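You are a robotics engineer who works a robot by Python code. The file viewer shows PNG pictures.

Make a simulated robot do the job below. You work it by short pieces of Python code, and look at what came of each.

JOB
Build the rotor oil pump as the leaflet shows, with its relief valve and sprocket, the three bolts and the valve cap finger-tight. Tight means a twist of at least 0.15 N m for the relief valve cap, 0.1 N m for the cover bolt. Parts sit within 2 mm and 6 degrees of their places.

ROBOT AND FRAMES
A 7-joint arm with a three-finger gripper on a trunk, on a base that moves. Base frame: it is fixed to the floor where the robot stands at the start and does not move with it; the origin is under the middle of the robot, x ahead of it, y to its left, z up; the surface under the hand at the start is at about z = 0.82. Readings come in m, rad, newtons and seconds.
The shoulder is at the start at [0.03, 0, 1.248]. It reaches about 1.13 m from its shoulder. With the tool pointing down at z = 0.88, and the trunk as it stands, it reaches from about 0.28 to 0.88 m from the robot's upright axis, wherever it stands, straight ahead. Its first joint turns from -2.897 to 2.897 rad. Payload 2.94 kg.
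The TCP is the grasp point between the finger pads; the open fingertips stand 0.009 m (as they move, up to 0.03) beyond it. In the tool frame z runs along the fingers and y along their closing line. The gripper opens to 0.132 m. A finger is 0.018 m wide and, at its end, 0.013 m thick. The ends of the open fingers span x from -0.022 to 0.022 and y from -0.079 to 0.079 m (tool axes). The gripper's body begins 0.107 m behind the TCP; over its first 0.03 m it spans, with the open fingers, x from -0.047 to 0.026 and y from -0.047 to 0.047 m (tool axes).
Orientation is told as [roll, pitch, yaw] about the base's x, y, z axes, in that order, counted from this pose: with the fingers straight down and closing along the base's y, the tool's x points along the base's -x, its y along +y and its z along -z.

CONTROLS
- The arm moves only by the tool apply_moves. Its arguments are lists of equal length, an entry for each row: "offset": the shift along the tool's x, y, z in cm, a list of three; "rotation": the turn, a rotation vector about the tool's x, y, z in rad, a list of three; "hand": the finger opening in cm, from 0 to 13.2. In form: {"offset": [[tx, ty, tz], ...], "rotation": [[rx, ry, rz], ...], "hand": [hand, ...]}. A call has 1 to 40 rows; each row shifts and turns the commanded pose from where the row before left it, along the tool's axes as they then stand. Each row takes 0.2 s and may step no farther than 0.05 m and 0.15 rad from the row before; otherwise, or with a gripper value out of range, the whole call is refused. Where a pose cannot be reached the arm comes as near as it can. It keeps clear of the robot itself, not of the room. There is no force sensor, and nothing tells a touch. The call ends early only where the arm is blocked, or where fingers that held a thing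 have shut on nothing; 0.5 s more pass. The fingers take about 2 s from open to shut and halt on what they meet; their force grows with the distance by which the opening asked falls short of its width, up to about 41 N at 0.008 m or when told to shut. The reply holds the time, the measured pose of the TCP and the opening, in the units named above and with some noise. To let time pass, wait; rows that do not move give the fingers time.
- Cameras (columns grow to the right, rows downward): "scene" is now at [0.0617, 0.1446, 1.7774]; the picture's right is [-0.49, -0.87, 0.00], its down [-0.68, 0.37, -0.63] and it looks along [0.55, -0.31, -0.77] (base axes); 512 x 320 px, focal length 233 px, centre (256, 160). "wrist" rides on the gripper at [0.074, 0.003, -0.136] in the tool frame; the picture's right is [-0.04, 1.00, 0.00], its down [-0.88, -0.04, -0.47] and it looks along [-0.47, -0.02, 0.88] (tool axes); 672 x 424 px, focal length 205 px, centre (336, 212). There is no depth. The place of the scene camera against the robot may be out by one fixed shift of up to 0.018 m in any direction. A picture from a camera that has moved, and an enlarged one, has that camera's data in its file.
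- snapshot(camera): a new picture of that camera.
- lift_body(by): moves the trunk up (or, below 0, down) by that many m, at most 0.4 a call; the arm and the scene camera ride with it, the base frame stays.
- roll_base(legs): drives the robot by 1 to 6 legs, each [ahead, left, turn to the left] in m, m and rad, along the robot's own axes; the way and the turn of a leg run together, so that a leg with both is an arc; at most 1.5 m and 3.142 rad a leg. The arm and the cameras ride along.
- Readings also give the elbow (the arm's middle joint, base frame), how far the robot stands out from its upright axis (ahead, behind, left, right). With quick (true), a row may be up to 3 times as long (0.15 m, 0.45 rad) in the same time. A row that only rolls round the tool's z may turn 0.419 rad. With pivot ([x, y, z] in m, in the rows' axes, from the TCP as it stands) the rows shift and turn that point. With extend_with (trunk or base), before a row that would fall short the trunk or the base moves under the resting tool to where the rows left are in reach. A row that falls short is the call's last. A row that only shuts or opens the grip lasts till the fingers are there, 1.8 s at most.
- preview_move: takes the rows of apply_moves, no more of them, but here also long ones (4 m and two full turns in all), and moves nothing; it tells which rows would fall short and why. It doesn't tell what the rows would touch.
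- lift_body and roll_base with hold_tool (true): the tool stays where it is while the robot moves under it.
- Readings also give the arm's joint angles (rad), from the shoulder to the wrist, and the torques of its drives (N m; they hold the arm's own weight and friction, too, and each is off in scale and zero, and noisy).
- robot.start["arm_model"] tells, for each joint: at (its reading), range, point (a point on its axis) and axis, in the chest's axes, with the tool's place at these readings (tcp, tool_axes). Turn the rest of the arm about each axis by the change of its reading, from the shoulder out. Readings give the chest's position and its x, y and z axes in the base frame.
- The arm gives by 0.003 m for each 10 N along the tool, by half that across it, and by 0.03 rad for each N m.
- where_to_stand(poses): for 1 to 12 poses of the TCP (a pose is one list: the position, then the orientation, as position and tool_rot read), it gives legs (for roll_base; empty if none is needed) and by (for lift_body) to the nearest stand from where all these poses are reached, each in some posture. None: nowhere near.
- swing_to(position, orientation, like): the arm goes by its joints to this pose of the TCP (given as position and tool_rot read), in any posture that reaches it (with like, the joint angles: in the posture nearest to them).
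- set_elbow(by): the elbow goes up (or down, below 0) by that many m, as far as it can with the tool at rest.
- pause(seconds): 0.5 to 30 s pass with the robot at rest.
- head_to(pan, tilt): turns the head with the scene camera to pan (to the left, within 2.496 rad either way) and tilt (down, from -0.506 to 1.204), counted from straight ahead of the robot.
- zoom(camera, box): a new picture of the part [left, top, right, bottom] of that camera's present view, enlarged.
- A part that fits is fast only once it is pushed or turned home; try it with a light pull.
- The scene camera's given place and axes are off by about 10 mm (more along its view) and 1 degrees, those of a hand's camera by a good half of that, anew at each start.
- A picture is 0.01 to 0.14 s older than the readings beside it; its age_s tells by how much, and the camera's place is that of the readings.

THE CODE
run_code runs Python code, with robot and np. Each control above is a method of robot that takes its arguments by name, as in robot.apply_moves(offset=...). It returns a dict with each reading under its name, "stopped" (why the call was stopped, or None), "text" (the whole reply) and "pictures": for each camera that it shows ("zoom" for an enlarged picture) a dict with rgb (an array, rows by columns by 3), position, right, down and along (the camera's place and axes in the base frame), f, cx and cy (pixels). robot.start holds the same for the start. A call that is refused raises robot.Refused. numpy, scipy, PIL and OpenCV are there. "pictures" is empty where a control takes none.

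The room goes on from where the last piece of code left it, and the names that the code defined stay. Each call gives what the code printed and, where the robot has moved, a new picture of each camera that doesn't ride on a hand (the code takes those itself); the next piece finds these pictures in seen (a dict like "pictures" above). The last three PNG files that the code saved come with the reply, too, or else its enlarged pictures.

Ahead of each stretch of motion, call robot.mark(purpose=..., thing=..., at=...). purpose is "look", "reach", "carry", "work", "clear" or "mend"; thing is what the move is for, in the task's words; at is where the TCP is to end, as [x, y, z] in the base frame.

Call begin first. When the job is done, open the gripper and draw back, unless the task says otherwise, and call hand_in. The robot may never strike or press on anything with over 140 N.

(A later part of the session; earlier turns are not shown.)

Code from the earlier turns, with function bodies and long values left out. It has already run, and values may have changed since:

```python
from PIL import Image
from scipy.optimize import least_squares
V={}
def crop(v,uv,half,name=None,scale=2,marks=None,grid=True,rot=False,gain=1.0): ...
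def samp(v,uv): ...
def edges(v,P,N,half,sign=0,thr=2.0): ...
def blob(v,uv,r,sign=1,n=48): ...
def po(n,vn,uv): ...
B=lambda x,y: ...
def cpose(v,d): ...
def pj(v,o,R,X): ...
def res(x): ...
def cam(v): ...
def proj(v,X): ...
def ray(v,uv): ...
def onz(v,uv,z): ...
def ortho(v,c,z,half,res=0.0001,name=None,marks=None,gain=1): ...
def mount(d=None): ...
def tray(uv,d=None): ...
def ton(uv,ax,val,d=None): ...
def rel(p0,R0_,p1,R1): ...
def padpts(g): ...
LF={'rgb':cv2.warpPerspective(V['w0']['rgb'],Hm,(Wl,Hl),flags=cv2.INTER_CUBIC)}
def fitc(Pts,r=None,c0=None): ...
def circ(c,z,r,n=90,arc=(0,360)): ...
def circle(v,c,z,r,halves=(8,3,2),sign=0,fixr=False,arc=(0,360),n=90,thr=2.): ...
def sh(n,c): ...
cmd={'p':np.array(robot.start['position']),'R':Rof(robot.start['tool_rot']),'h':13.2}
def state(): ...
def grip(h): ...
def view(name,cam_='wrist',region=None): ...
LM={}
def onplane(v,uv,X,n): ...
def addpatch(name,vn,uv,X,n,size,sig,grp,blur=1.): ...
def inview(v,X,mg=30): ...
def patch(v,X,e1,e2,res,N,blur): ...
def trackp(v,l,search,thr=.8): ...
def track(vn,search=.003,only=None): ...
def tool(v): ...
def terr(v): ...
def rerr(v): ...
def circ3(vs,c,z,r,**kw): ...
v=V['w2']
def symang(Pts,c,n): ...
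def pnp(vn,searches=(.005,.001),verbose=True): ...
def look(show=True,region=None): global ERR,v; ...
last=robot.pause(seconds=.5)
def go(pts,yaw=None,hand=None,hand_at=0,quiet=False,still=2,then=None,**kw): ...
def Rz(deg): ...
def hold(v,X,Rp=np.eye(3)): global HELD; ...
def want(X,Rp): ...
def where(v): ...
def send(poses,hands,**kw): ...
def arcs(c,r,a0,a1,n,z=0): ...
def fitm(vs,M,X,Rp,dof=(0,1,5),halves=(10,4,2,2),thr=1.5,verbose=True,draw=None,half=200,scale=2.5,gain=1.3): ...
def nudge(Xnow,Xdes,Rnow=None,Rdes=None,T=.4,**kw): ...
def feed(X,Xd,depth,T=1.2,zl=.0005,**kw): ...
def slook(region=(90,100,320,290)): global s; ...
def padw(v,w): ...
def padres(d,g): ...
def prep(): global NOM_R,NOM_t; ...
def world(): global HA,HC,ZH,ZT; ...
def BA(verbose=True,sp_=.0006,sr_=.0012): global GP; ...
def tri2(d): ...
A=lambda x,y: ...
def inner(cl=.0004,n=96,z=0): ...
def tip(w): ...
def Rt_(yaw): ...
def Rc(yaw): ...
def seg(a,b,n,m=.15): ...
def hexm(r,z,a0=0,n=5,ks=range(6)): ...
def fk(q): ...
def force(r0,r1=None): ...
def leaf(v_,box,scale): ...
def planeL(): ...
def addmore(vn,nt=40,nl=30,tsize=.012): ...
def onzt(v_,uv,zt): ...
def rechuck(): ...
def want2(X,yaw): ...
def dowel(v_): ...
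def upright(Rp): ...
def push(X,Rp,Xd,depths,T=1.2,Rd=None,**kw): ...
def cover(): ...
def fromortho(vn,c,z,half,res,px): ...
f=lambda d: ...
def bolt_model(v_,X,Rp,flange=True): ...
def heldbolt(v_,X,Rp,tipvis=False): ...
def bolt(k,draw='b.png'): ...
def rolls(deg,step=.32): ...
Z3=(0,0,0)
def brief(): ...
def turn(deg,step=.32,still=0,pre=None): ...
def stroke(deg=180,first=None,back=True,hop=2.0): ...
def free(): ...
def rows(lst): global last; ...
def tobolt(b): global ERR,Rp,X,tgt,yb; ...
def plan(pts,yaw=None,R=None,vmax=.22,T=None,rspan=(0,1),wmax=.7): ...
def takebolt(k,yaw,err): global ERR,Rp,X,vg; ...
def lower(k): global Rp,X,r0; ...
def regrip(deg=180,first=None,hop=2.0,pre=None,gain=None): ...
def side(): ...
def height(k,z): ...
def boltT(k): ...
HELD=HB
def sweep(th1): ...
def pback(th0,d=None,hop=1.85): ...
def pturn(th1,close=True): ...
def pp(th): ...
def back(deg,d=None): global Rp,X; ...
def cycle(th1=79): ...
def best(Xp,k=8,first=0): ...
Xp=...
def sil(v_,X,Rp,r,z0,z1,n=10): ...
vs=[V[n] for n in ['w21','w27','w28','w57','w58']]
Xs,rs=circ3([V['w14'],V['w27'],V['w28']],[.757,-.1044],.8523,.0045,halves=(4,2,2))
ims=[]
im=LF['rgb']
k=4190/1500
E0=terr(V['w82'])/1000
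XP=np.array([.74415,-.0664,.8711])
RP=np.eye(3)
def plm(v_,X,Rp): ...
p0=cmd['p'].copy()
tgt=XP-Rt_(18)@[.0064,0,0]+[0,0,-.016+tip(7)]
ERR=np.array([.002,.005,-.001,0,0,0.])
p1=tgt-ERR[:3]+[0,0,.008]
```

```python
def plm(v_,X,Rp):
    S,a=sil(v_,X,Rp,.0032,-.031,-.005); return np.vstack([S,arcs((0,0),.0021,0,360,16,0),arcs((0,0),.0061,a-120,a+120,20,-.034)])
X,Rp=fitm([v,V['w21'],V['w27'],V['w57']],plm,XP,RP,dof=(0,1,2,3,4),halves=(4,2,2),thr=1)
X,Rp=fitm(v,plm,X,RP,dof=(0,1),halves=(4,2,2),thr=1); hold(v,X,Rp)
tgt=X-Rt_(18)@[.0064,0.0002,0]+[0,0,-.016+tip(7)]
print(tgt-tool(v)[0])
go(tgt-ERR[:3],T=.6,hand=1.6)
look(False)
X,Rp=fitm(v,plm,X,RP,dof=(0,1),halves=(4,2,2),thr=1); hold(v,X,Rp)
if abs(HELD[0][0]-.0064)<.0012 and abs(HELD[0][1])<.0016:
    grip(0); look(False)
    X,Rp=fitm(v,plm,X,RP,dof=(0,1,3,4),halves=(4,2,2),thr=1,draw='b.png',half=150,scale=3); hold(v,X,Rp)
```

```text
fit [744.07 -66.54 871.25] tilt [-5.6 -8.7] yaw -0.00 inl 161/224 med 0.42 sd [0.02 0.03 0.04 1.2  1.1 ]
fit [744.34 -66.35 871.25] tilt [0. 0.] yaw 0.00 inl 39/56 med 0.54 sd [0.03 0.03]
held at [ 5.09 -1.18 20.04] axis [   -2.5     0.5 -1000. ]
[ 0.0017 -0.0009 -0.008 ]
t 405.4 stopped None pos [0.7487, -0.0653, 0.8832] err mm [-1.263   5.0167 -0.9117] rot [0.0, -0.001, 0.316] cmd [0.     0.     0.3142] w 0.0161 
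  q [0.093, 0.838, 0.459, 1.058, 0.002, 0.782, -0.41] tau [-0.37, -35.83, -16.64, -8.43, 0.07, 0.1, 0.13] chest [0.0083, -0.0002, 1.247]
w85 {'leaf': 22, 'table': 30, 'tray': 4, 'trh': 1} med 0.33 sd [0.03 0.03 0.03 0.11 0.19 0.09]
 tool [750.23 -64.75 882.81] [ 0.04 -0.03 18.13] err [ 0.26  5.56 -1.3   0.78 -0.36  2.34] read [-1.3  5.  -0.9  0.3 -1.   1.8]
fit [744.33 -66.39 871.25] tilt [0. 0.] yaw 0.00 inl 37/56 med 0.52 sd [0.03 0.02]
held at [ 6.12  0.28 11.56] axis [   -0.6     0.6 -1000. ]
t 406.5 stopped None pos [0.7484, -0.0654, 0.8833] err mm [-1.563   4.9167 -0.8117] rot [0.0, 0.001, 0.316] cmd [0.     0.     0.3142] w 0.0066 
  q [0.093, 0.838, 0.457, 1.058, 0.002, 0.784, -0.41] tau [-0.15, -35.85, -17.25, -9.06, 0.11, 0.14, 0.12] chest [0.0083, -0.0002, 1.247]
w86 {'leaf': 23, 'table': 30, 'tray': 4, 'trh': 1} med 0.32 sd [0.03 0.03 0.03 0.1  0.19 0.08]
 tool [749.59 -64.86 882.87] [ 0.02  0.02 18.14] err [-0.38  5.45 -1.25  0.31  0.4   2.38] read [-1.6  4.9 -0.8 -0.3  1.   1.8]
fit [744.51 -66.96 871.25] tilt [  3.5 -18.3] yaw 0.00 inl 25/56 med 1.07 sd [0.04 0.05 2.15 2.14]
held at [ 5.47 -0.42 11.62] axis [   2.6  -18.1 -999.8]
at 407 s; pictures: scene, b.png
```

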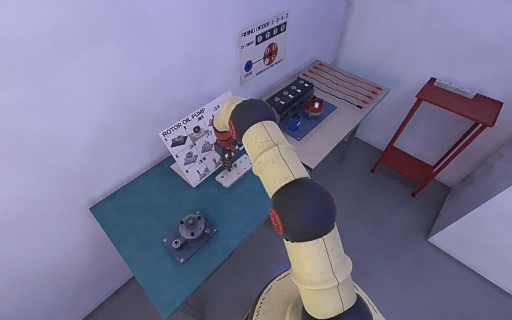

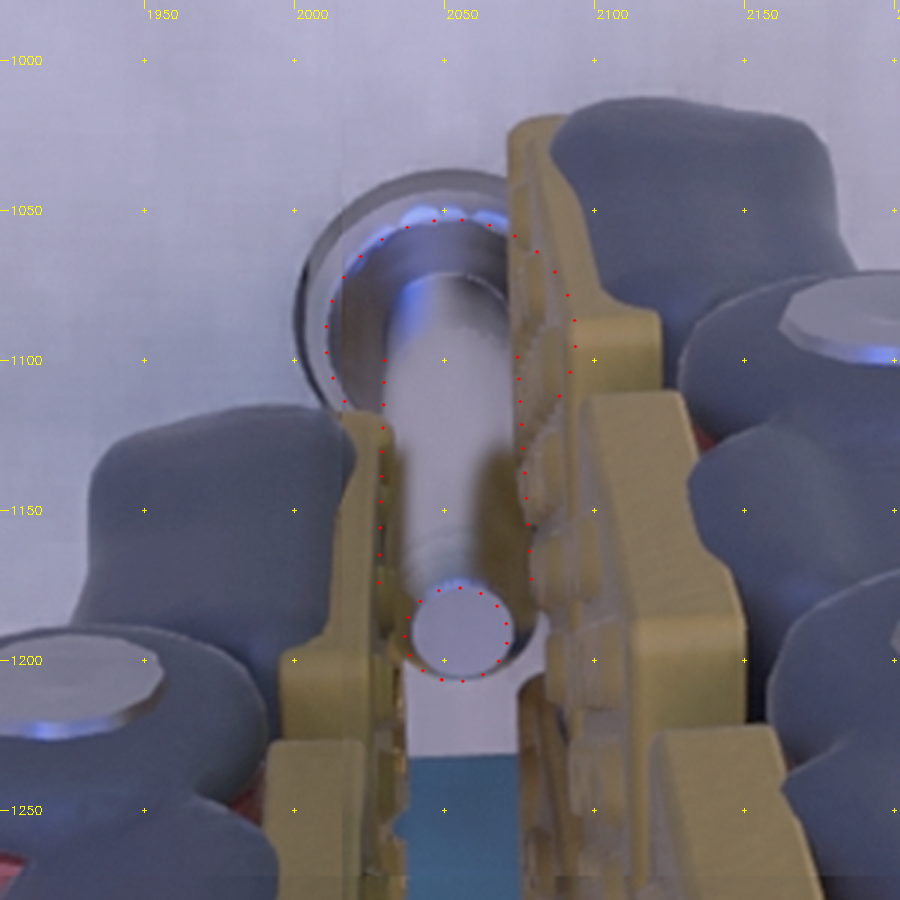

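```python
def plh(v_,X,Rp):
    S,a=sil(v_,X,Rp,.0032,-.031,-.005); H=arcs((0,0),.0060,a-115,a+115,30,-.034)
    p,R=tool(v_); y=((X+H[:,:3]@Rp.T-p)@R)[:,1]
    return np.vstack([arcs((0,0),.0021,0,360,20,0),H[y<.002]])
X,Rp=fitm(v,plh,X,Rp,dof=(0,1,3,4),halves=(4,2,2),thr=1); hold(v,X,Rp)
VX=LM['valve']['X'].copy(); LM['valve']['on']=False; LM['tower']['on']=False
p0=cmd['p'].copy()
ERR=np.array([-.0018,.0055,-.0013,-.002,.002,0])
p1,R1=want2(VX+[0,0,.048+.007],18)
robot.mark(purpose='carry',thing='relief valve plunger',at=list(map(float,p1-[0,0,.03])))
go([p0+[0,0,.016]],T=.6,still=0,quiet=True) if False else None
go([p0+[0,0,.05],p0*.9+p1*.1+[0,0,.085],p1+[0.01,-.015,.03],p1],R=R1,vmax=.15,rspan=(.2,.9))
r0=last
look()
X,Rp=where(v)
X,Rp=fitm(v,plh,X,Rp,dof=(0,1,3,4),halves=(4,2,2),thr=1,draw='b.png',half=170,scale=3); hold(v,X,Rp)
```

```text
fit [744.41 -66.72 871.25] tilt [ 4.2 -9.6] yaw -0.00 inl 30/37 med 0.29 sd [0.06 0.05 1.71 2.34]
held at [ 5.49 -0.16 11.62] axis [  -0.7  -10.  -999.9]
t 412.0 stopped None pos [0.5035, 0.27, 0.9465] err mm [-2.5843  6.2384 -2.5352] rot [0.0, 0.001, 0.316] cmd [ 0.0013 -0.0025  0.3142] w 0.0066 
  q [-0.517, 0.337, 0.658, 1.585, 0.0, 0.559, 0.199] tau [0.06, -25.32, -15.08, -7.06, 0.19, 0.22, 0.1] chest [0.0059, 0.0047, 1.2464]
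w87 {'leaf': 26, 'table': 89, 'r0': 1, 'tray': 2, 'trh': 1} med 0.46 sd [0.05 0.04 0.05 0.11 0.14 0.08]
 tool [504.19 270.28 946.96] [-0.02 -0.02 18.14] err [-1.89  6.52 -2.08 -2.29  1.52  2.51] read [-2.6  6.2 -2.5 -2.3  2.9  1.8]
part [499.03 268.42 935.34] tilt mrad [ 3.3 -9. ] yaw 0.01
fit [498.79 268.39 935.34] tilt [-4.7 -8.4] yaw 0.01 inl 34/37 med 0.23 sd [0.03 0.04 1.54 1.6 ]
held at [ 5.72 -0.11 11.62] axis [    6.7    -6.9 -1000. ]
at 412 s; pictures: scene, a.png, b.png
```

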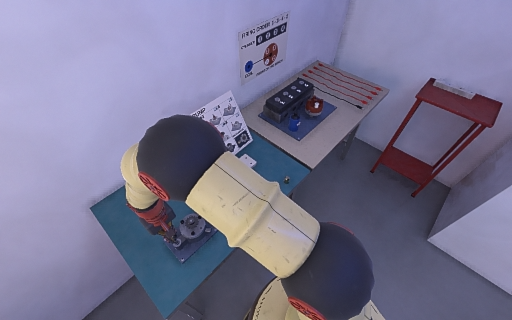

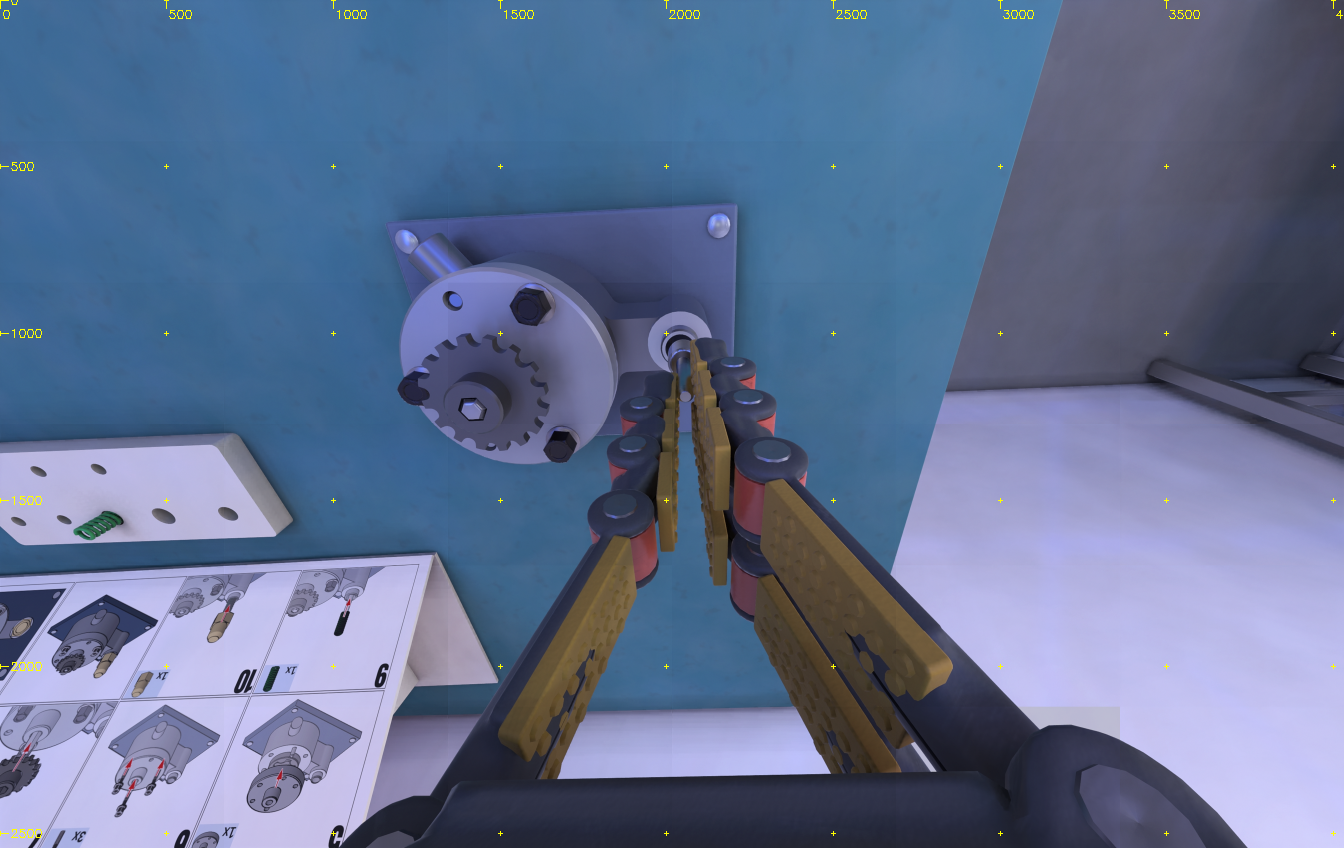

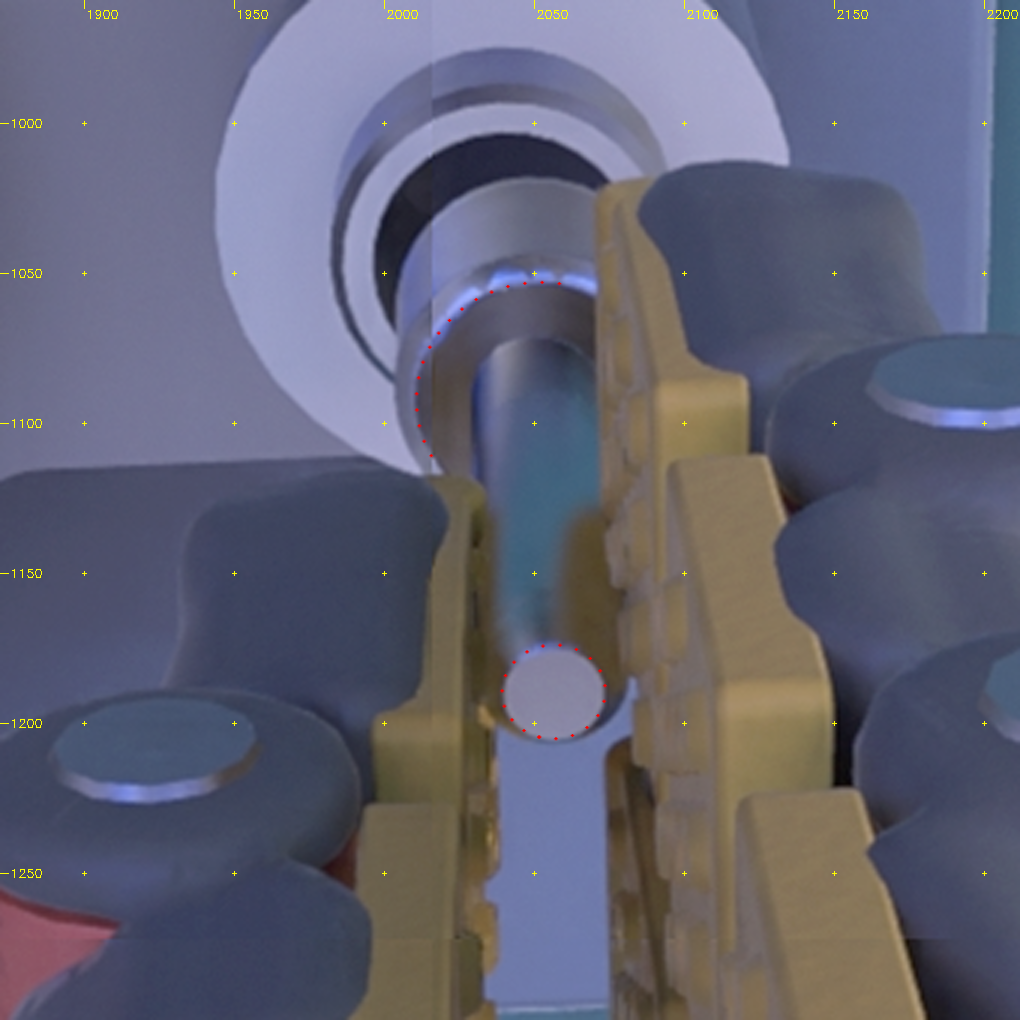

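```python
def vlm(v_,X,Rp):
    c=cam(v_)[0]-X; a=np.degrees(np.arctan2(c[1],c[0]))
    return np.vstack([arcs((0,0),.016,a-70,a+120,30,-.008),arcs((0,0),.00713,a-45,a+90,16,0)])
Xv,_=fitm(v,vlm,VX,np.eye(3),dof=(0,1),halves=(4,2,2))
Xb=X-.048*Rp[:,2]; print(Xb-Xv)
nudge(Xb,Xv+[0,0,.0025],Rp,upright(Rp),T=.6)
look(False)
X,Rp=where(v); X,Rp=fitm(v,plh,X,Rp,dof=(0,1,3,4),halves=(4,2,2),thr=1,draw='b.png',half=170,scale=3)
Xv,_=fitm(v,vlm,VX,np.eye(3),dof=(0,1),halves=(4,2,2))
Xb=X-.048*Rp[:,2]; print((Xb-Xv)*1000)
```

```text
fit [499.1  267.37 881.12] tilt [0. 0.] yaw 0.00 inl 46/46 med 0.10 sd [0.02 0.02]
[-0.0001  0.0014  0.0062]
t 413.1 stopped None pos [0.5056, 0.2695, 0.944] err mm [-0.8523  6.6626 -1.2729] rot [-0.008, 0.011, 0.316] cmd [-0.0053  0.0045  0.3142] w 0.0066 
  q [-0.517, 0.347, 0.656, 1.576, -0.009, 0.565, 0.208] tau [-0.01, -26.13, -14.8, -6.82, 0.02, 0.09, 0.1] chest [0.006, 0.0048, 1.2464]
w88 {'leaf': 26, 'table': 90, 'r0': 1, 'tray': 2, 'trh': 1} med 0.41 sd [0.04 0.04 0.04 0.1  0.12 0.07]
 tool [505.4  269.51 943.47] [-0.4   0.49 18.14] err [-1.05  6.67 -1.8  -2.88  3.36  2.54] read [-0.9  6.7 -1.3 -4.6  5.3  1.9]
part [499.93 267.52 931.9 ] tilt mrad [1.8 0.6] yaw 0.01
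fit [499.93 267.53 931.9 ] tilt [1.5 1.2] yaw 0.01 inl 34/37 med 0.24 sd [0.03 0.04 1.54 1.56]
fit [499.13 267.37 881.12] tilt [0. 0.] yaw 0.00 inl 46/46 med 0.15 sd [0.02 0.02]
[0.7251 0.0983 2.788 ]
at 413 s; pictures: scene, b.png
```

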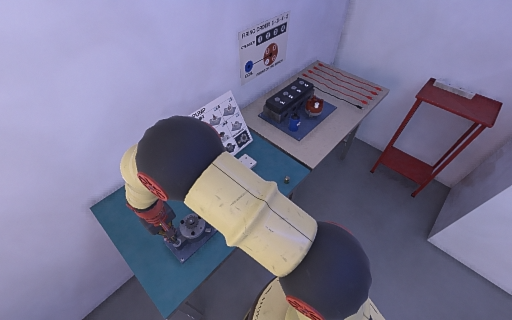

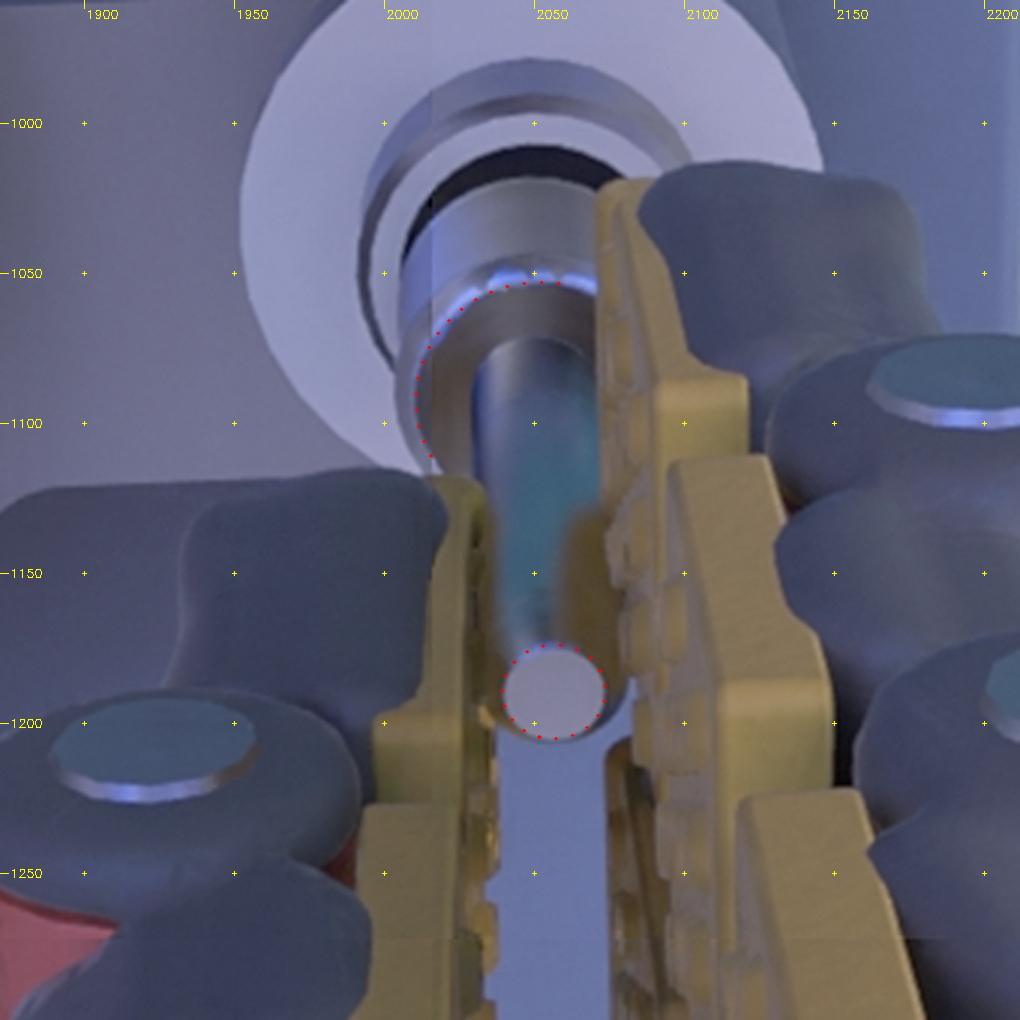

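```python
r0=last
push(Xb,Rp,Xv,[-.001,.006],T=1.0,Rd=Rp)
force(r0)
look(False)
X,Rp=where(v); X,Rp=fitm(v,plh,X,Rp,dof=(0,1,3,4),halves=(4,2,2),thr=1,draw='b.png',half=170,scale=3)
Xb=X-.048*Rp[:,2]; print((Xb-Xv)*1000)
```

```text
t 414.6 stopped None pos [0.5048, 0.2693, 0.935] err mm [-0.9273  6.5609 -1.4849] rot [-0.001, 0.008, 0.316] cmd [-0.0053  0.0045  0.3142] w 0.0066 
  q [-0.513, 0.36, 0.663, 1.573, 0.0, 0.548, 0.197] tau [0.84, -25.65, -14.37, -5.97, -0.4, 0.3, 0.11] chest [0.0053, 0.0052, 1.2466]
force [-0.4  2.2  0.3] tau7 0.01
w89 {'leaf': 24, 'table': 78, 'r0': 1, 'tray': 1, 'trh': 1} med 0.51 sd [0.05 0.04 0.04 0.11 0.12 0.08]
 tool [504.93 268.99 934.47] [-0.15  0.45 18.1 ] err [-0.8   6.25 -2.02  1.42  3.99  1.66] read [-0.9  6.6 -1.5  3.   4.6  1.8]
part [499.45 267.05 922.9 ] tilt mrad [ 2.5 -3.7] yaw -0.04
fit [499.46 267.05 922.9 ] tilt [ 3.2 -4.4] yaw -0.04 inl 34/37 med 0.25 sd [0.03 0.04 1.57 1.65]
[ 0.1811 -0.1112 -6.219 ]
at 415 s; pictures: scene, b.png
```

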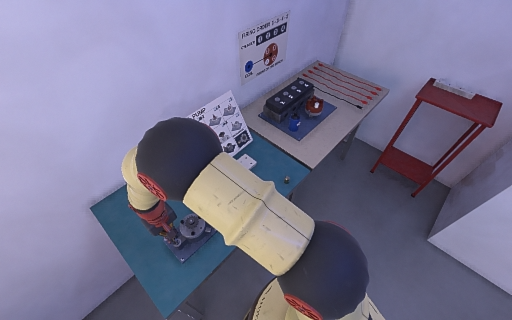

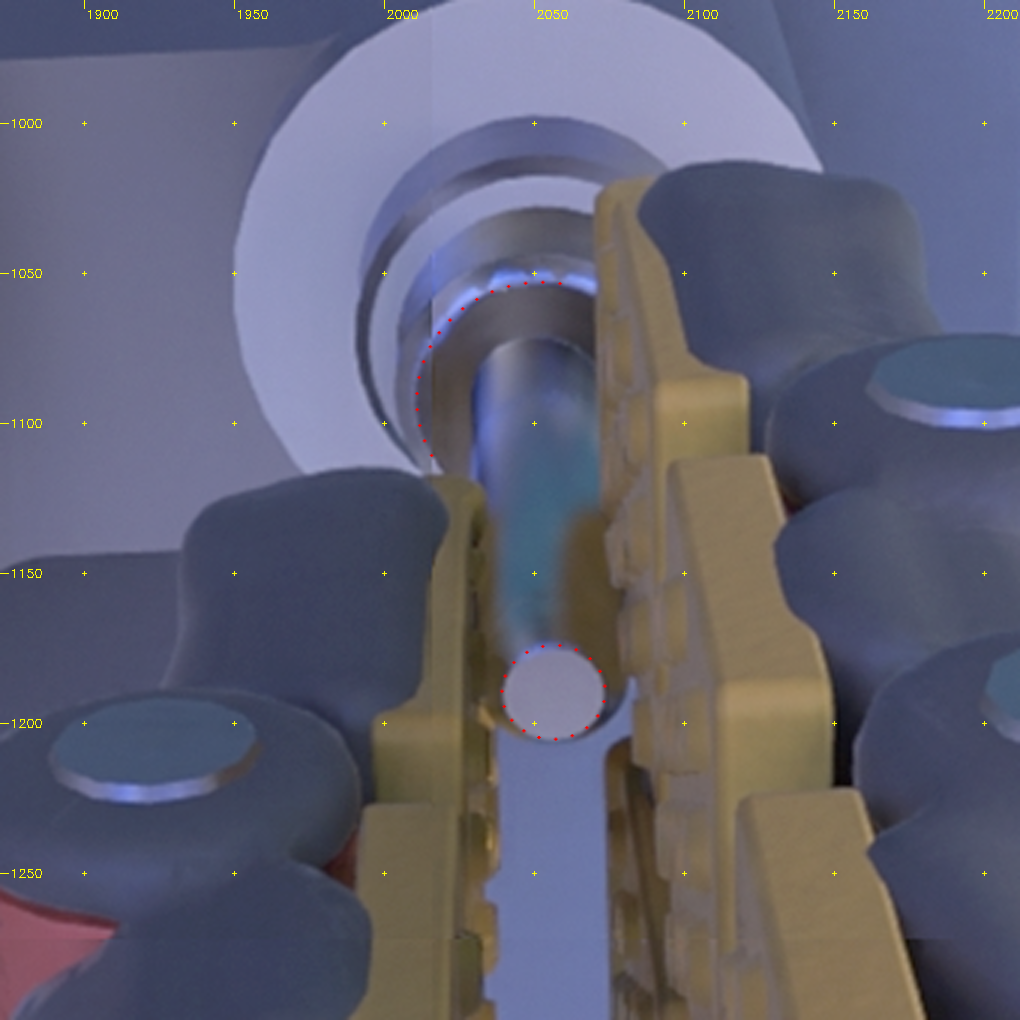

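```python
push(Xb,Rp,Xv,[.026],T=1.4,Rd=Rp)
force(r0)
look(False)
X,Rp=where(v); X1,_=fitm(v,arcs((0,0),.0021,0,360,20,0),X,Rp,dof=(0,1),halves=(4,2,2),thr=1,draw='b.png',half=170,scale=3)
Xb=X-.048*Rp[:,2]; print((Xb-Xv)*1000)
```

```text
t 416.5 stopped None pos [0.5049, 0.2681, 0.9158] err mm [-0.6461  5.2497 -0.9039] rot [-0.003, 0.008, 0.316] cmd [-0.0053  0.0045  0.3142] w 0.0066 
  q [-0.515, 0.389, 0.677, 1.559, -0.003, 0.517, 0.202] tau [0.62, -25.18, -14.12, -5.7, -0.11, 0.69, 0.08] chest [0.0056, 0.0051, 1.2466]
force [ 1.1  1.8 -0.4] tau7 -0.02
w90 {'leaf': 21, 'table': 70, 'r0': 1, 'tray': 1, 'trh': 1} med 0.51 sd [0.05 0.04 0.04 0.12 0.13 0.09]
 tool [504.59 269.06 915.1 ] [-0.23  0.34 18.11] err [-0.95  6.21 -1.6   0.66  1.79  2.  ] read [-0.6  5.2 -0.9  1.1  4.   1.8]
part [499.13 267.11 903.52] tilt mrad [ 0.3 -2.9] yaw -0.02
fit [499.16 267.09 903.52] tilt [ 0.3 -2.9] yaw -0.02 inl 19/20 med 0.37 sd [0.03 0.05]
[ -0.0051  -0.1216 -25.5991]
at 417 s; pictures: scene, b.png
```

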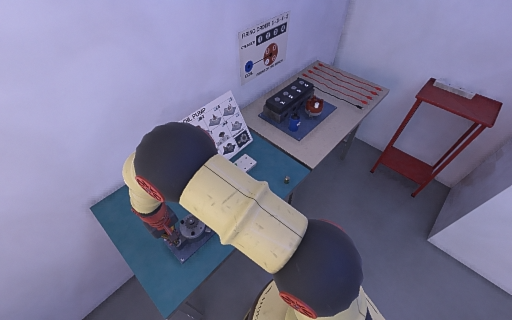

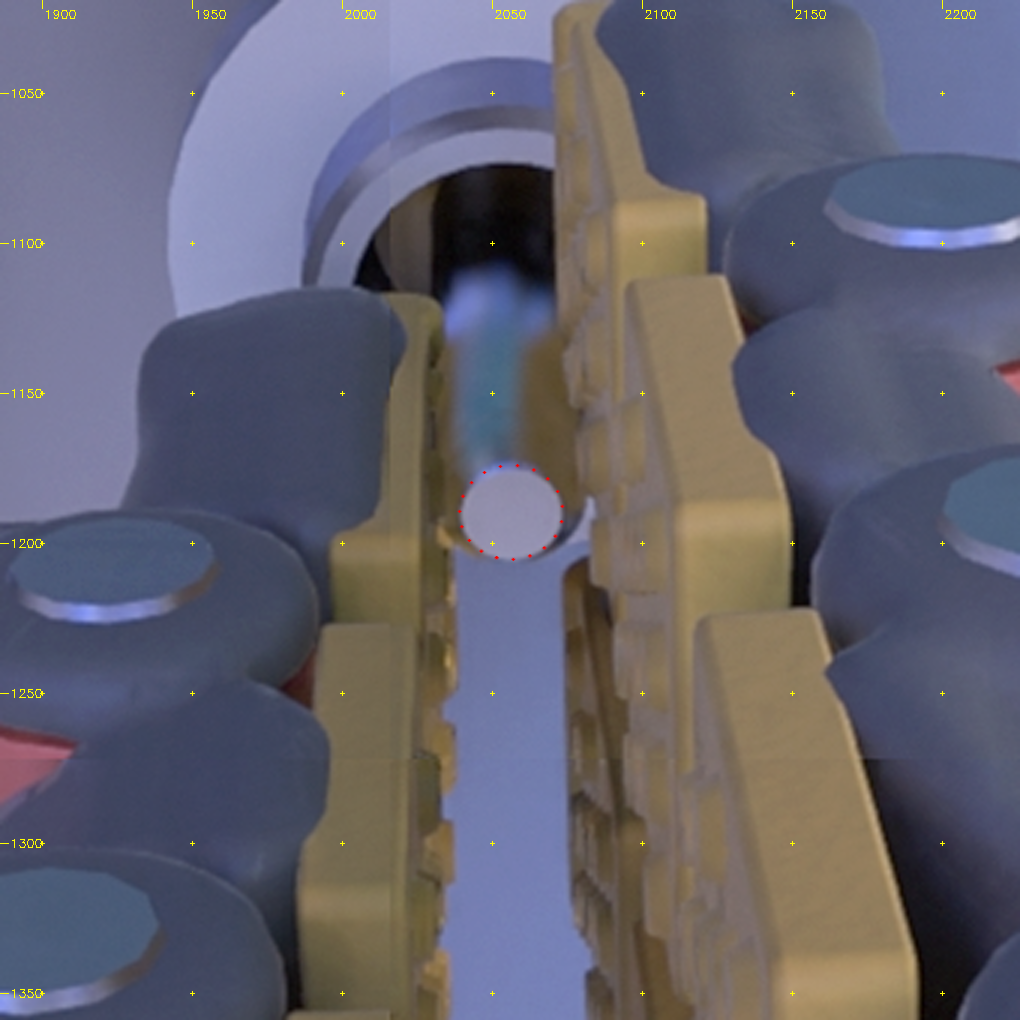

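```python
r0=last
go(cmd['p']-[0,0,.003],T=.6)
force(r0)
look(False)
X,Rp=where(v); X1,_=fitm(v,arcs((0,0),.0021,0,360,20,0),X,Rp,dof=(0,1),halves=(4,2,2),thr=1)
Xb=X-.048*Rp[:,2]; print((Xb-Xv)*1000)
ims=[]
for n in ['w84','w86','w87']:
    w=V[n]; M=np.vstack([arcs((0,0),.0042,0,360,16,0),arcs((0,0),.006,0,360,24,0),arcs((0,0),.006,0,360,24,-.017)])
    ims.append(crop(w,proj(w,Xs-[0,0,.008]),100,None,3,proj(w,Xs+M[:,:3]),gain=1.2))
Image.fromarray(np.hstack(ims)).save('a.png')
Image.fromarray(np.hstack([crop(V['w84'],(2800,1520),220,None,2,grid=False)[::-1,::-1],crop(V['w87'],(640,1860),146,None,3.0137,grid=False)[::-1,::-1][:880]])).save('b.png')
```

```text
t 417.6 stopped None pos [0.5053, 0.268, 0.9153] err mm [-0.2461  5.1497  1.5961] rot [-0.003, 0.009, 0.316] cmd [-0.0053  0.0045  0.3142] w 0.0066 
  q [-0.513, 0.396, 0.675, 1.553, 0.0, 0.522, 0.199] tau [1.21, -22.41, -12.85, -5.43, -0.49, 0.09, 0.08] chest [0.0053, 0.0039, 1.2473]
force [-2.5  0.6  5.7] tau7 0.00
w91 {'leaf': 20, 'table': 67, 'r0': 1, 'tray': 1, 'trh': 1} med 0.50 sd [0.05 0.05 0.05 0.12 0.14 0.09]
 tool [504.91 268.89 914.63] [-0.16  0.46 18.1 ] err [-0.63  6.04  0.92  1.29  4.11  1.66] read [-0.2  5.1  1.6  0.7  5.   1.8]
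part [499.43 266.96 903.06] tilt mrad [ 2.6 -3.6] yaw -0.04
fit [499.45 266.94 903.06] tilt [ 2.6 -3.6] yaw -0.04 inl 19/20 med 0.24 sd [0.03 0.04]
[  0.1792  -0.243  -26.0606]
at 418 s; pictures: scene, a.png, b.png
```

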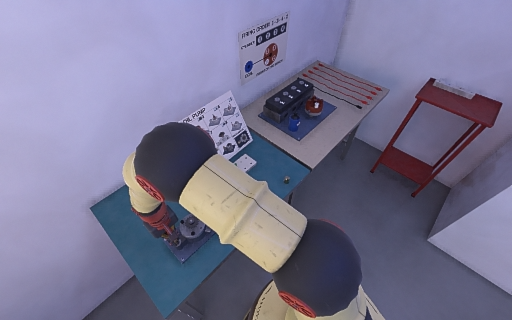

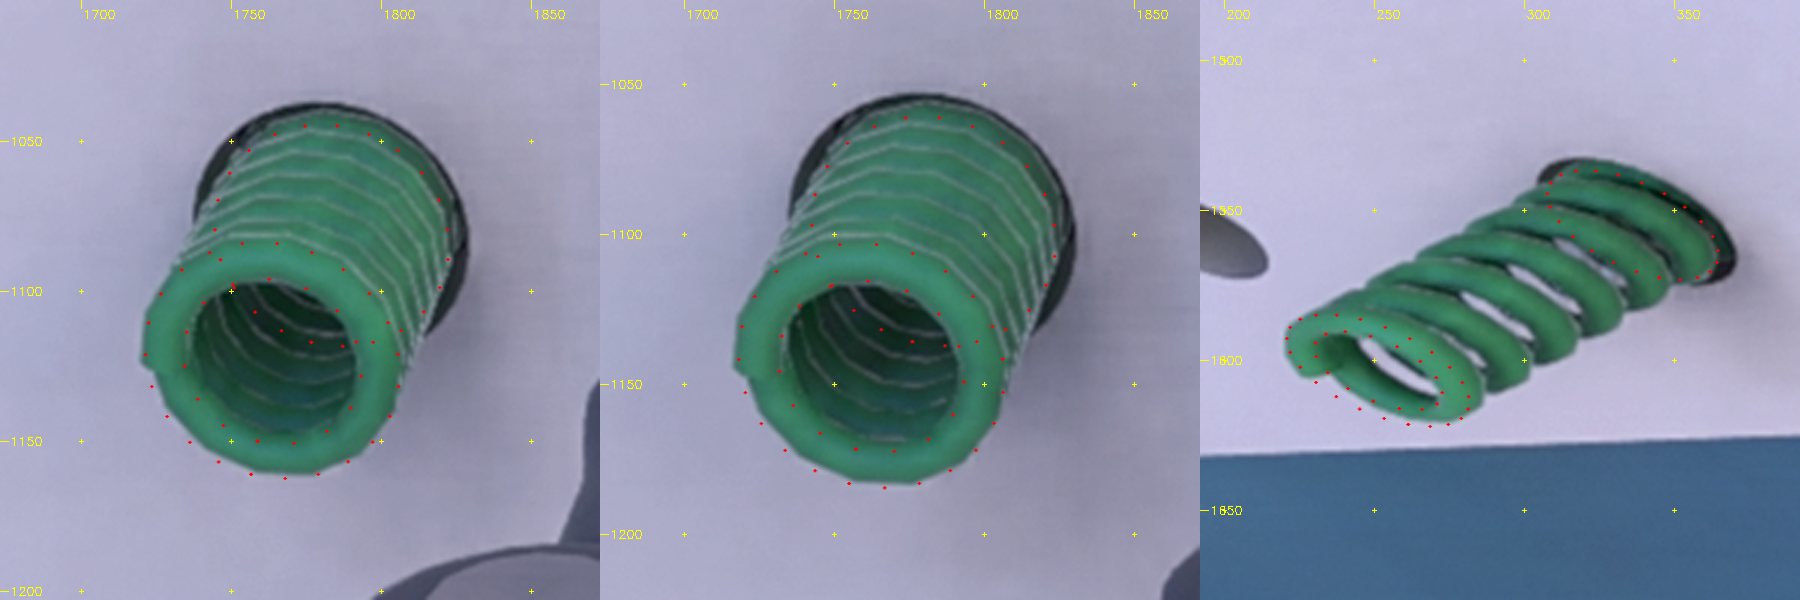

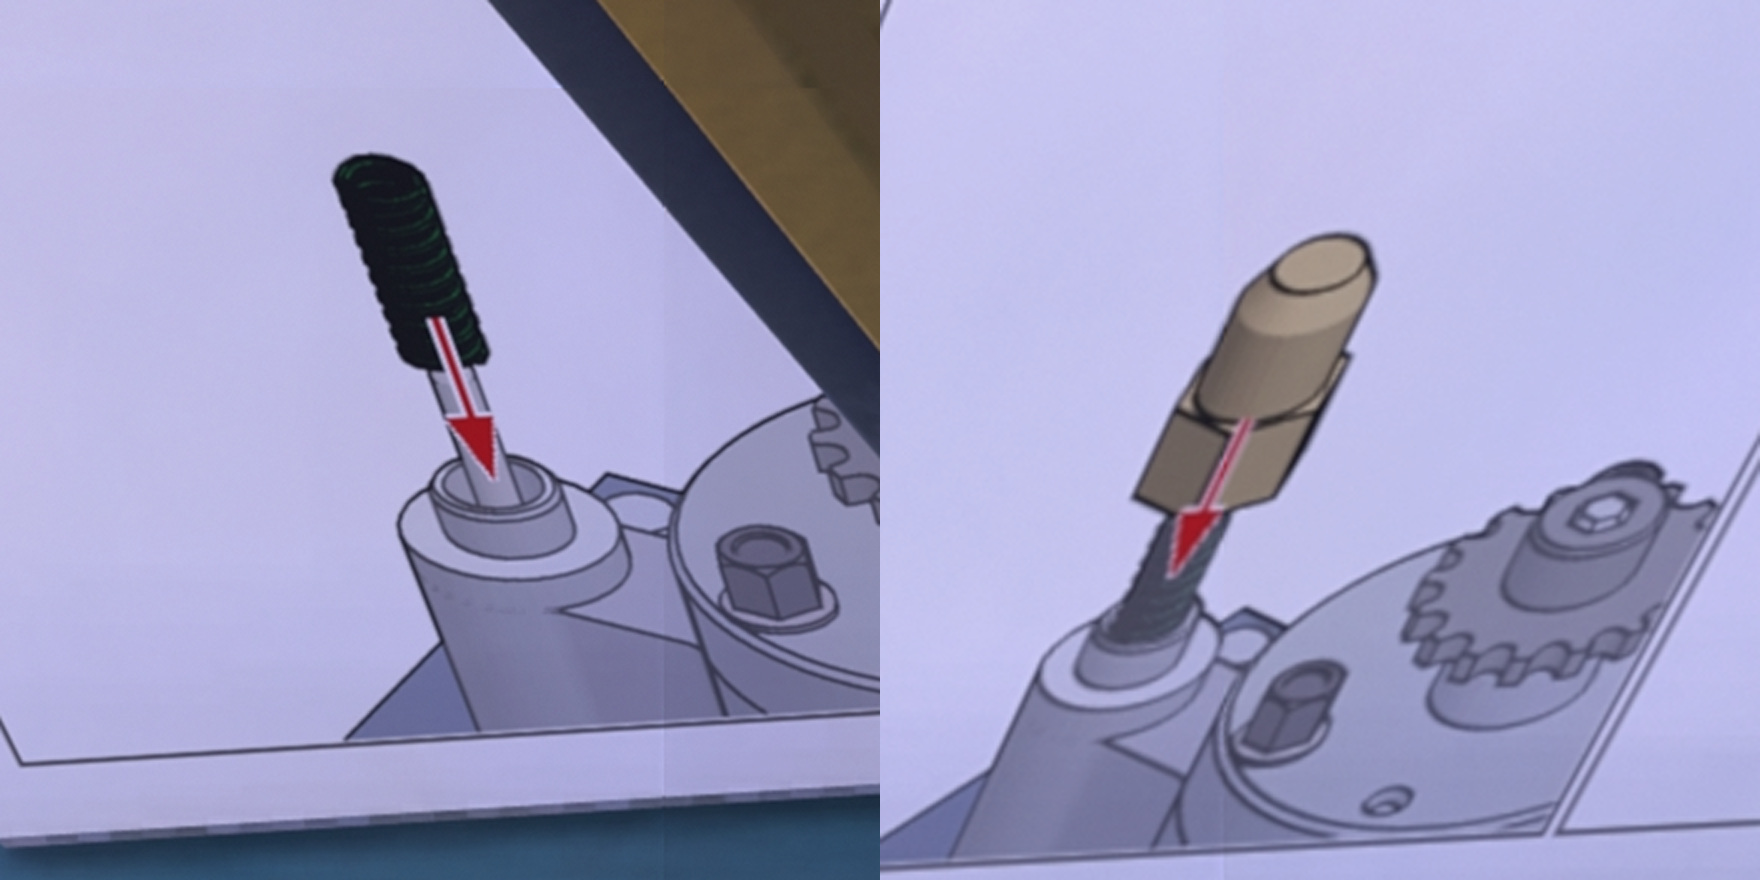

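```python
print(onz(V['w84'],np.array([[1727,1127.]]),.8525)-Xs)
def helix(v_,X,Rp,par,ts,sides=(1,-1)):
    Rm,rw,pit,a0=par; out=[]
    for s in sides:
        a=a0-ts; C=np.stack([Rm*np.cos(a),Rm*np.sin(a),-rw-pit*ts/2/np.pi],1); T=np.stack([np.sin(a),-np.cos(a),-pit/2/np.pi/Rm+0*a],1); T/=np.linalg.norm(T,axis=1,keepdims=True)
        d=C-Rp.T@(cam(v_)[0]-X); n=np.cross(T,d); n/=np.linalg.norm(n,axis=1,keepdims=True); out.append(np.hstack([C+s*rw*n,T]))
    return np.vstack(out)
e=onz(V['w84'],np.array([[1727,1127.]]),.8525)[0]-Xs
par=np.array([.00515,.00105,.003,np.arctan2(e[1],e[0])]); XG=Xs+[0,0,.001]
vs=[V[n] for n in ['w14','w27','w84','w86']]
ts=np.radians(np.linspace(10,330,40))
x=np.r_[XG,par]
for h in (5,3,2,2):
    D=[]
    for w in vs:
        M=helix(w,x[:3],np.eye(3),x[3:],ts); W=x[:3]+M[:,:3]; U=proj(w,W); T=proj(w,W+1e-5*M[:,3:])-U; N=np.stack([T[:,1],-T[:,0]],1); N/=np.linalg.norm(N,axis=1,keepdims=True)
        E,ok=edges(w,U,N,h,0,1.5); D.append((w,E,ok,N))
    def ff(x): return np.concatenate([((proj(w,x[:3]+helix(w,x[:3],np.eye(3),x[3:],ts)[:,:3])-E)*N).sum(1)[ok] for w,E,ok,N in D]+[[(x[6]-par[3])*100]])
    so=least_squares(ff,x,loss='cauchy',f_scale=.7,x_scale=1e-3); x=so.x
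print(x*1000,np.median(abs(so.fun)))
ims=[crop(w,proj(w,Xs-[0,0,.008]),80,None,2.5,proj(w,x[:3]+helix(w,x[:3],np.eye(3),x[3:],ts)[:,:3]),gain=1.2) for w in vs+[V['w87']]]
Image.fromarray(np.hstack(ims)).save('a.png')
```

```text
[[ 0.0019 -0.005  -0.    ]]
[  756.7152  -104.3471   853.4768     5.039      1.0791     1.0189 -1207.0461] 0.5221352873776228
at 418 s; pictures: a.png
```

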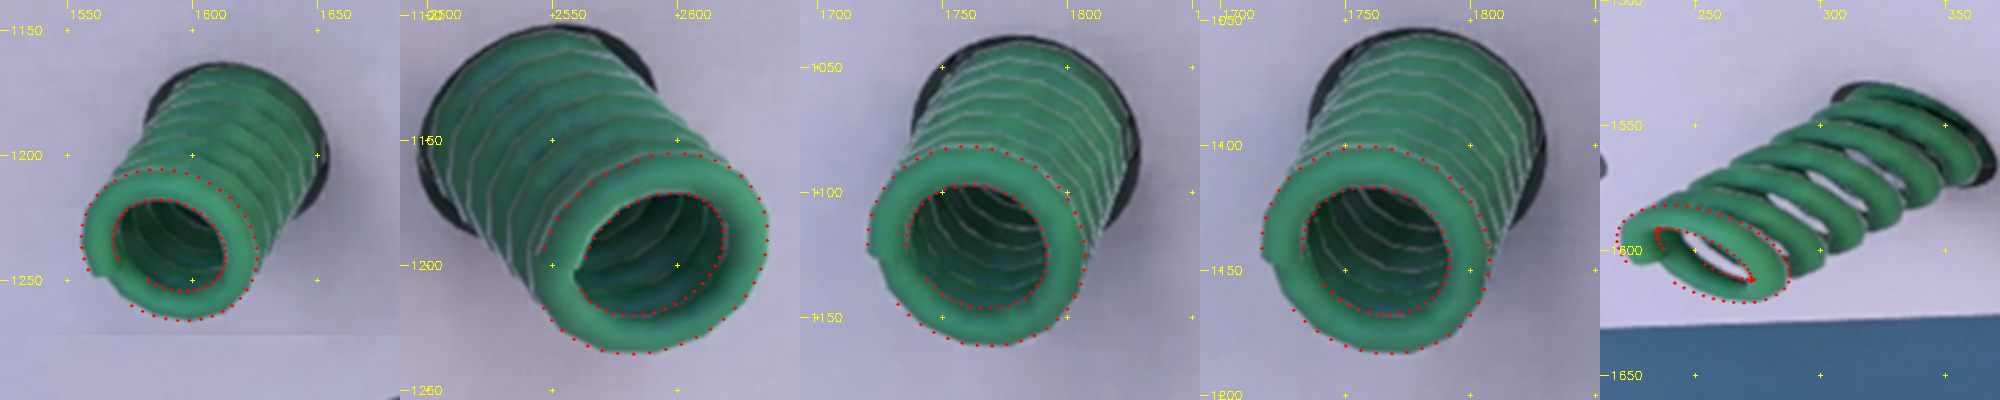

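```python
XG=x[:3].copy(); PG=x[3:].copy()
def spm(v_,X,Rp): return helix(v_,X,Rp,PG,ts)
robot.mark(purpose='clear',thing='relief valve plunger',at=list(map(float,cmd['p']+[0,0,.04])))
rows([((0,0,.0025),0,0),(Z3,0,1.8)])
p0=cmd['p'].copy()
tgt=XG-Rt_(18)@[0,.0006,0]+[0,0,-.0135+tip(11)]
ERR=terr(V['w84'])/1000
robot.mark(purpose='reach',thing='relief valve spring',at=list(map(float,tgt)))
p1=tgt-ERR[:3]+[0,0,.007]
go([p0+[0,0,.08],p1+[0,0,.085],p1],yaw=18,hand=2.4,hand_at=.3,vmax=.22,rspan=(.08,.85))
look()
X,Rp=fitm(v,spm,XG,np.eye(3),dof=(0,1),halves=(5,3,2),draw='b.png',half=150,scale=3); hold(v,X,Rp)
```

```text
t 424.0 stopped None pos [0.7545, -0.1039, 0.875] err mm [-1.8727  6.7673 -1.4413] rot [0.003, 0.001, 0.318] cmd [0.     0.     0.3142] w 0.0237 
  q [0.147, 0.874, 0.445, 1.019, 0.005, 0.798, -0.466] tau [-0.32, -36.45, -16.92, -9.17, 0.12, 0.09, 0.19] chest [0.0074, -0.0007, 1.2465]
w92 {'leaf': 22, 'table': 28, 'tray': 4, 'trh': 1} med 0.45 sd [0.03 0.03 0.03 0.1  0.18 0.1 ]
 tool [ 755.16 -104.77  875.5 ] [ 0.13 -0.04 18.17] err [-1.22  5.89 -0.95  2.37 -0.05  3.02] read [-1.9  6.8 -1.4  2.5  1.9  3.8]
fit [ 756.76 -104.38  853.48] tilt [0. 0.] yaw 0.00 inl 57/80 med 0.50 sd [0.03 0.02]
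held at [-1.63 -0.18 22.02] axis [   -0.8     2.2 -1000. ]
at 424 s; pictures: scene, a.png, b.png
```

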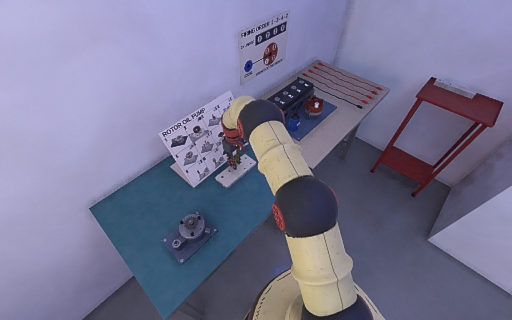

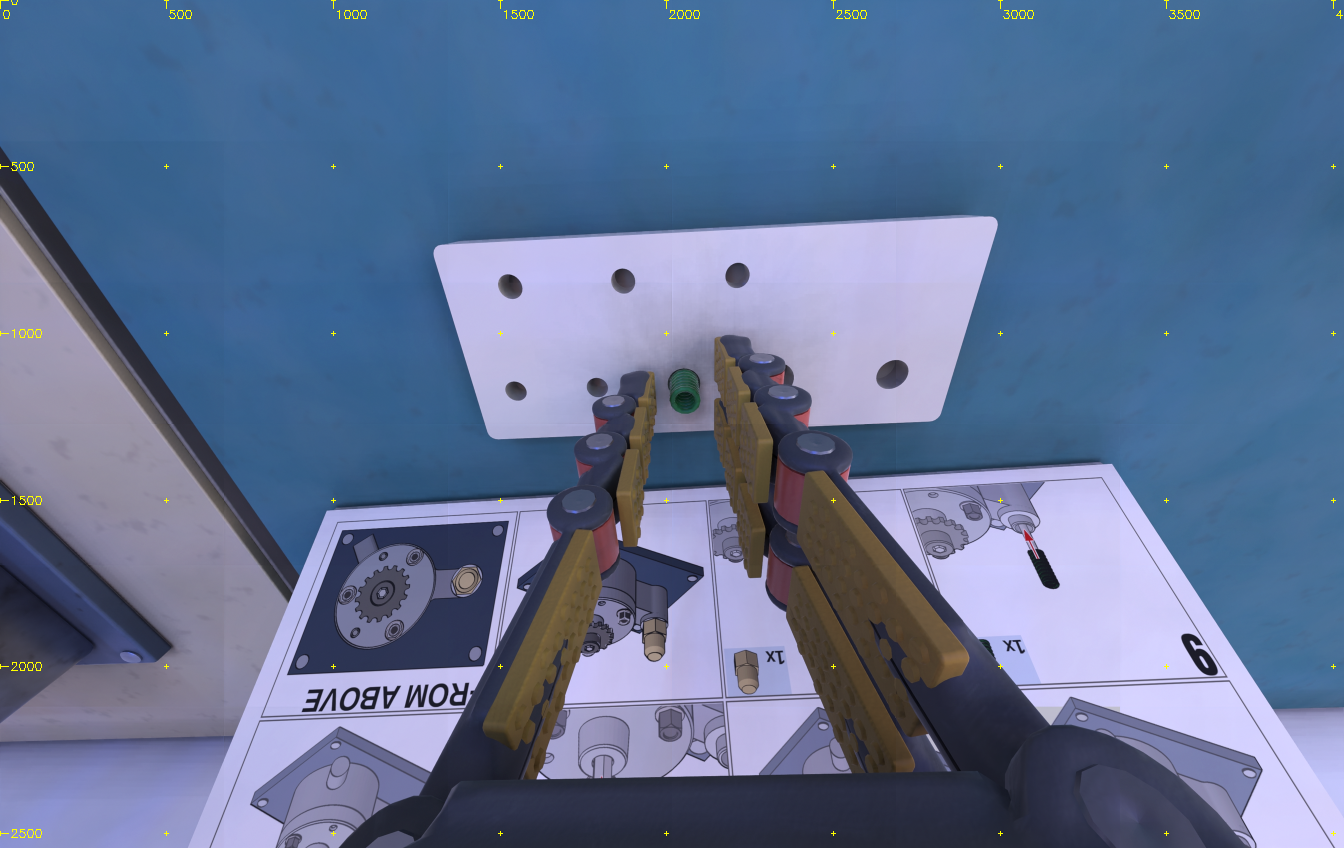

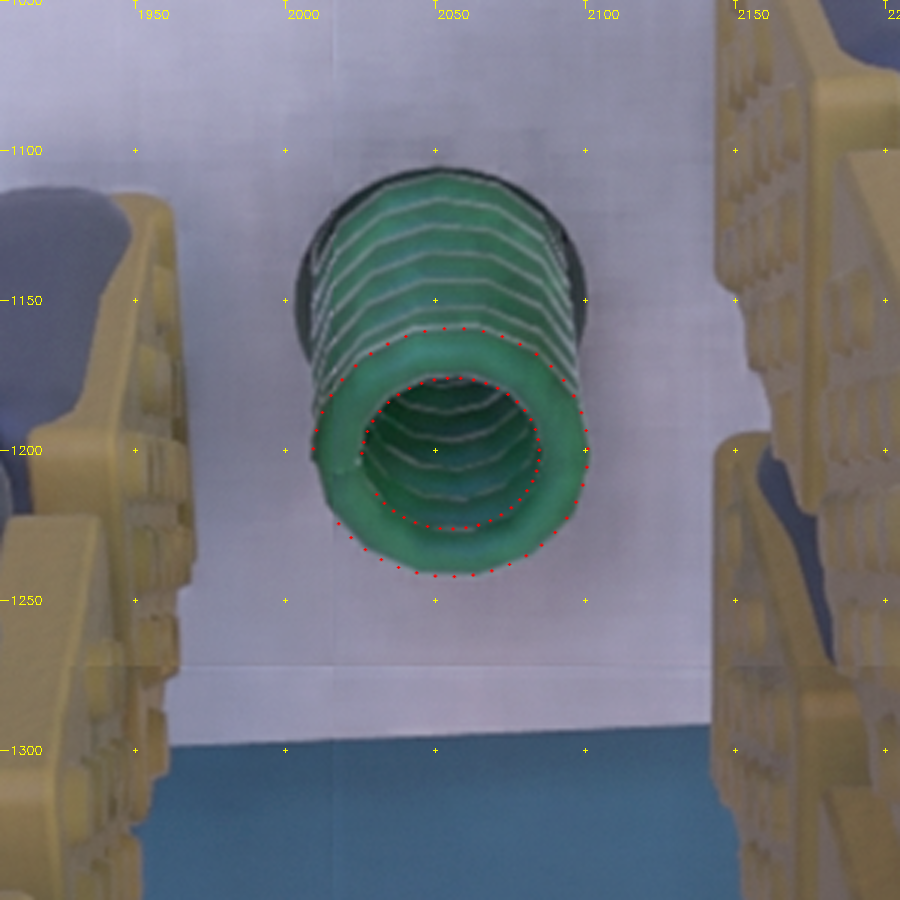

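```python
tgt=X-Rt_(18)@[0,.0005,0]+[0,0,-.0135+tip(11)]
go(tgt-ERR[:3],T=.6,hand=2.0)
look(False)
X,Rp=fitm(v,spm,X,np.eye(3),dof=(0,1),halves=(5,3,2)); hold(v,X,Rp)
if abs(HELD[0][0])<.0012 and abs(HELD[0][1]-.0005)<.0016:
    grip(0); look(False)
    X,Rp=fitm(v,spm,X,np.eye(3),dof=(0,1),halves=(8,4,2,2),draw='b.png',half=150,scale=3); hold(v,X,Rp)
```

```text
t 425.5 stopped None pos [0.7564, -0.1054, 0.8675] err mm [-1.7295  5.3497 -2.0572] rot [0.003, 0.001, 0.318] cmd [0.     0.     0.3142] w 0.0199 
  q [0.145, 0.894, 0.442, 1.004, 0.003, 0.796, -0.466] tau [-0.22, -36.57, -17.05, -9.17, 0.14, 0.1, 0.13] chest [0.0073, -0.0007, 1.2465]
w93 {'leaf': 20, 'table': 30, 'tray': 4, 'trh': 1} med 0.45 sd [0.04 0.04 0.03 0.1  0.2  0.11]
 tool [ 756.81 -104.31  868.35] [ 0.14  0.04 18.18] err [-1.32  6.44 -1.21  2.1   1.45  3.08] read [-1.7  5.3 -2.1  2.5  1.9  3.8]
fit [ 756.8  -104.4   853.48] tilt [0. 0.] yaw 0.00 inl 62/80 med 0.58 sd [0.03 0.02]
held at [ 0.03 -0.12 14.87] axis [    0.7     2.4 -1000. ]
t 426.4 stopped None pos [0.7567, -0.105, 0.8677] err mm [-1.4295  5.7497 -1.8572] rot [0.005, 0.002, 0.318] cmd [0.     0.     0.3142] w 0.0104 
  q [0.145, 0.895, 0.442, 1.002, 0.003, 0.799, -0.464] tau [-0.2, -36.59, -17.14, -8.77, 0.08, 0.16, 0.15] chest [0.0073, -0.0007, 1.2465]
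w94 {'leaf': 21, 'table': 28, 'tray': 4, 'trh': 1} med 0.47 sd [0.04 0.03 0.03 0.09 0.19 0.1 ]
 tool [ 757.05 -104.08  867.93] [ 0.16  0.13 18.17] err [-1.08  6.67 -1.63  2.05  2.98  2.97] read [-1.4  5.7 -1.9  4.1  3.5  3.8]
fit [ 756.49 -103.32  853.48] tilt [0. 0.] yaw 0.00 inl 53/80 med 0.74 sd [0.03 0.02]
held at [ 0.26  0.85 14.46] axis [    2.2     2.9 -1000. ]
at 426 s; pictures: scene, b.png
```

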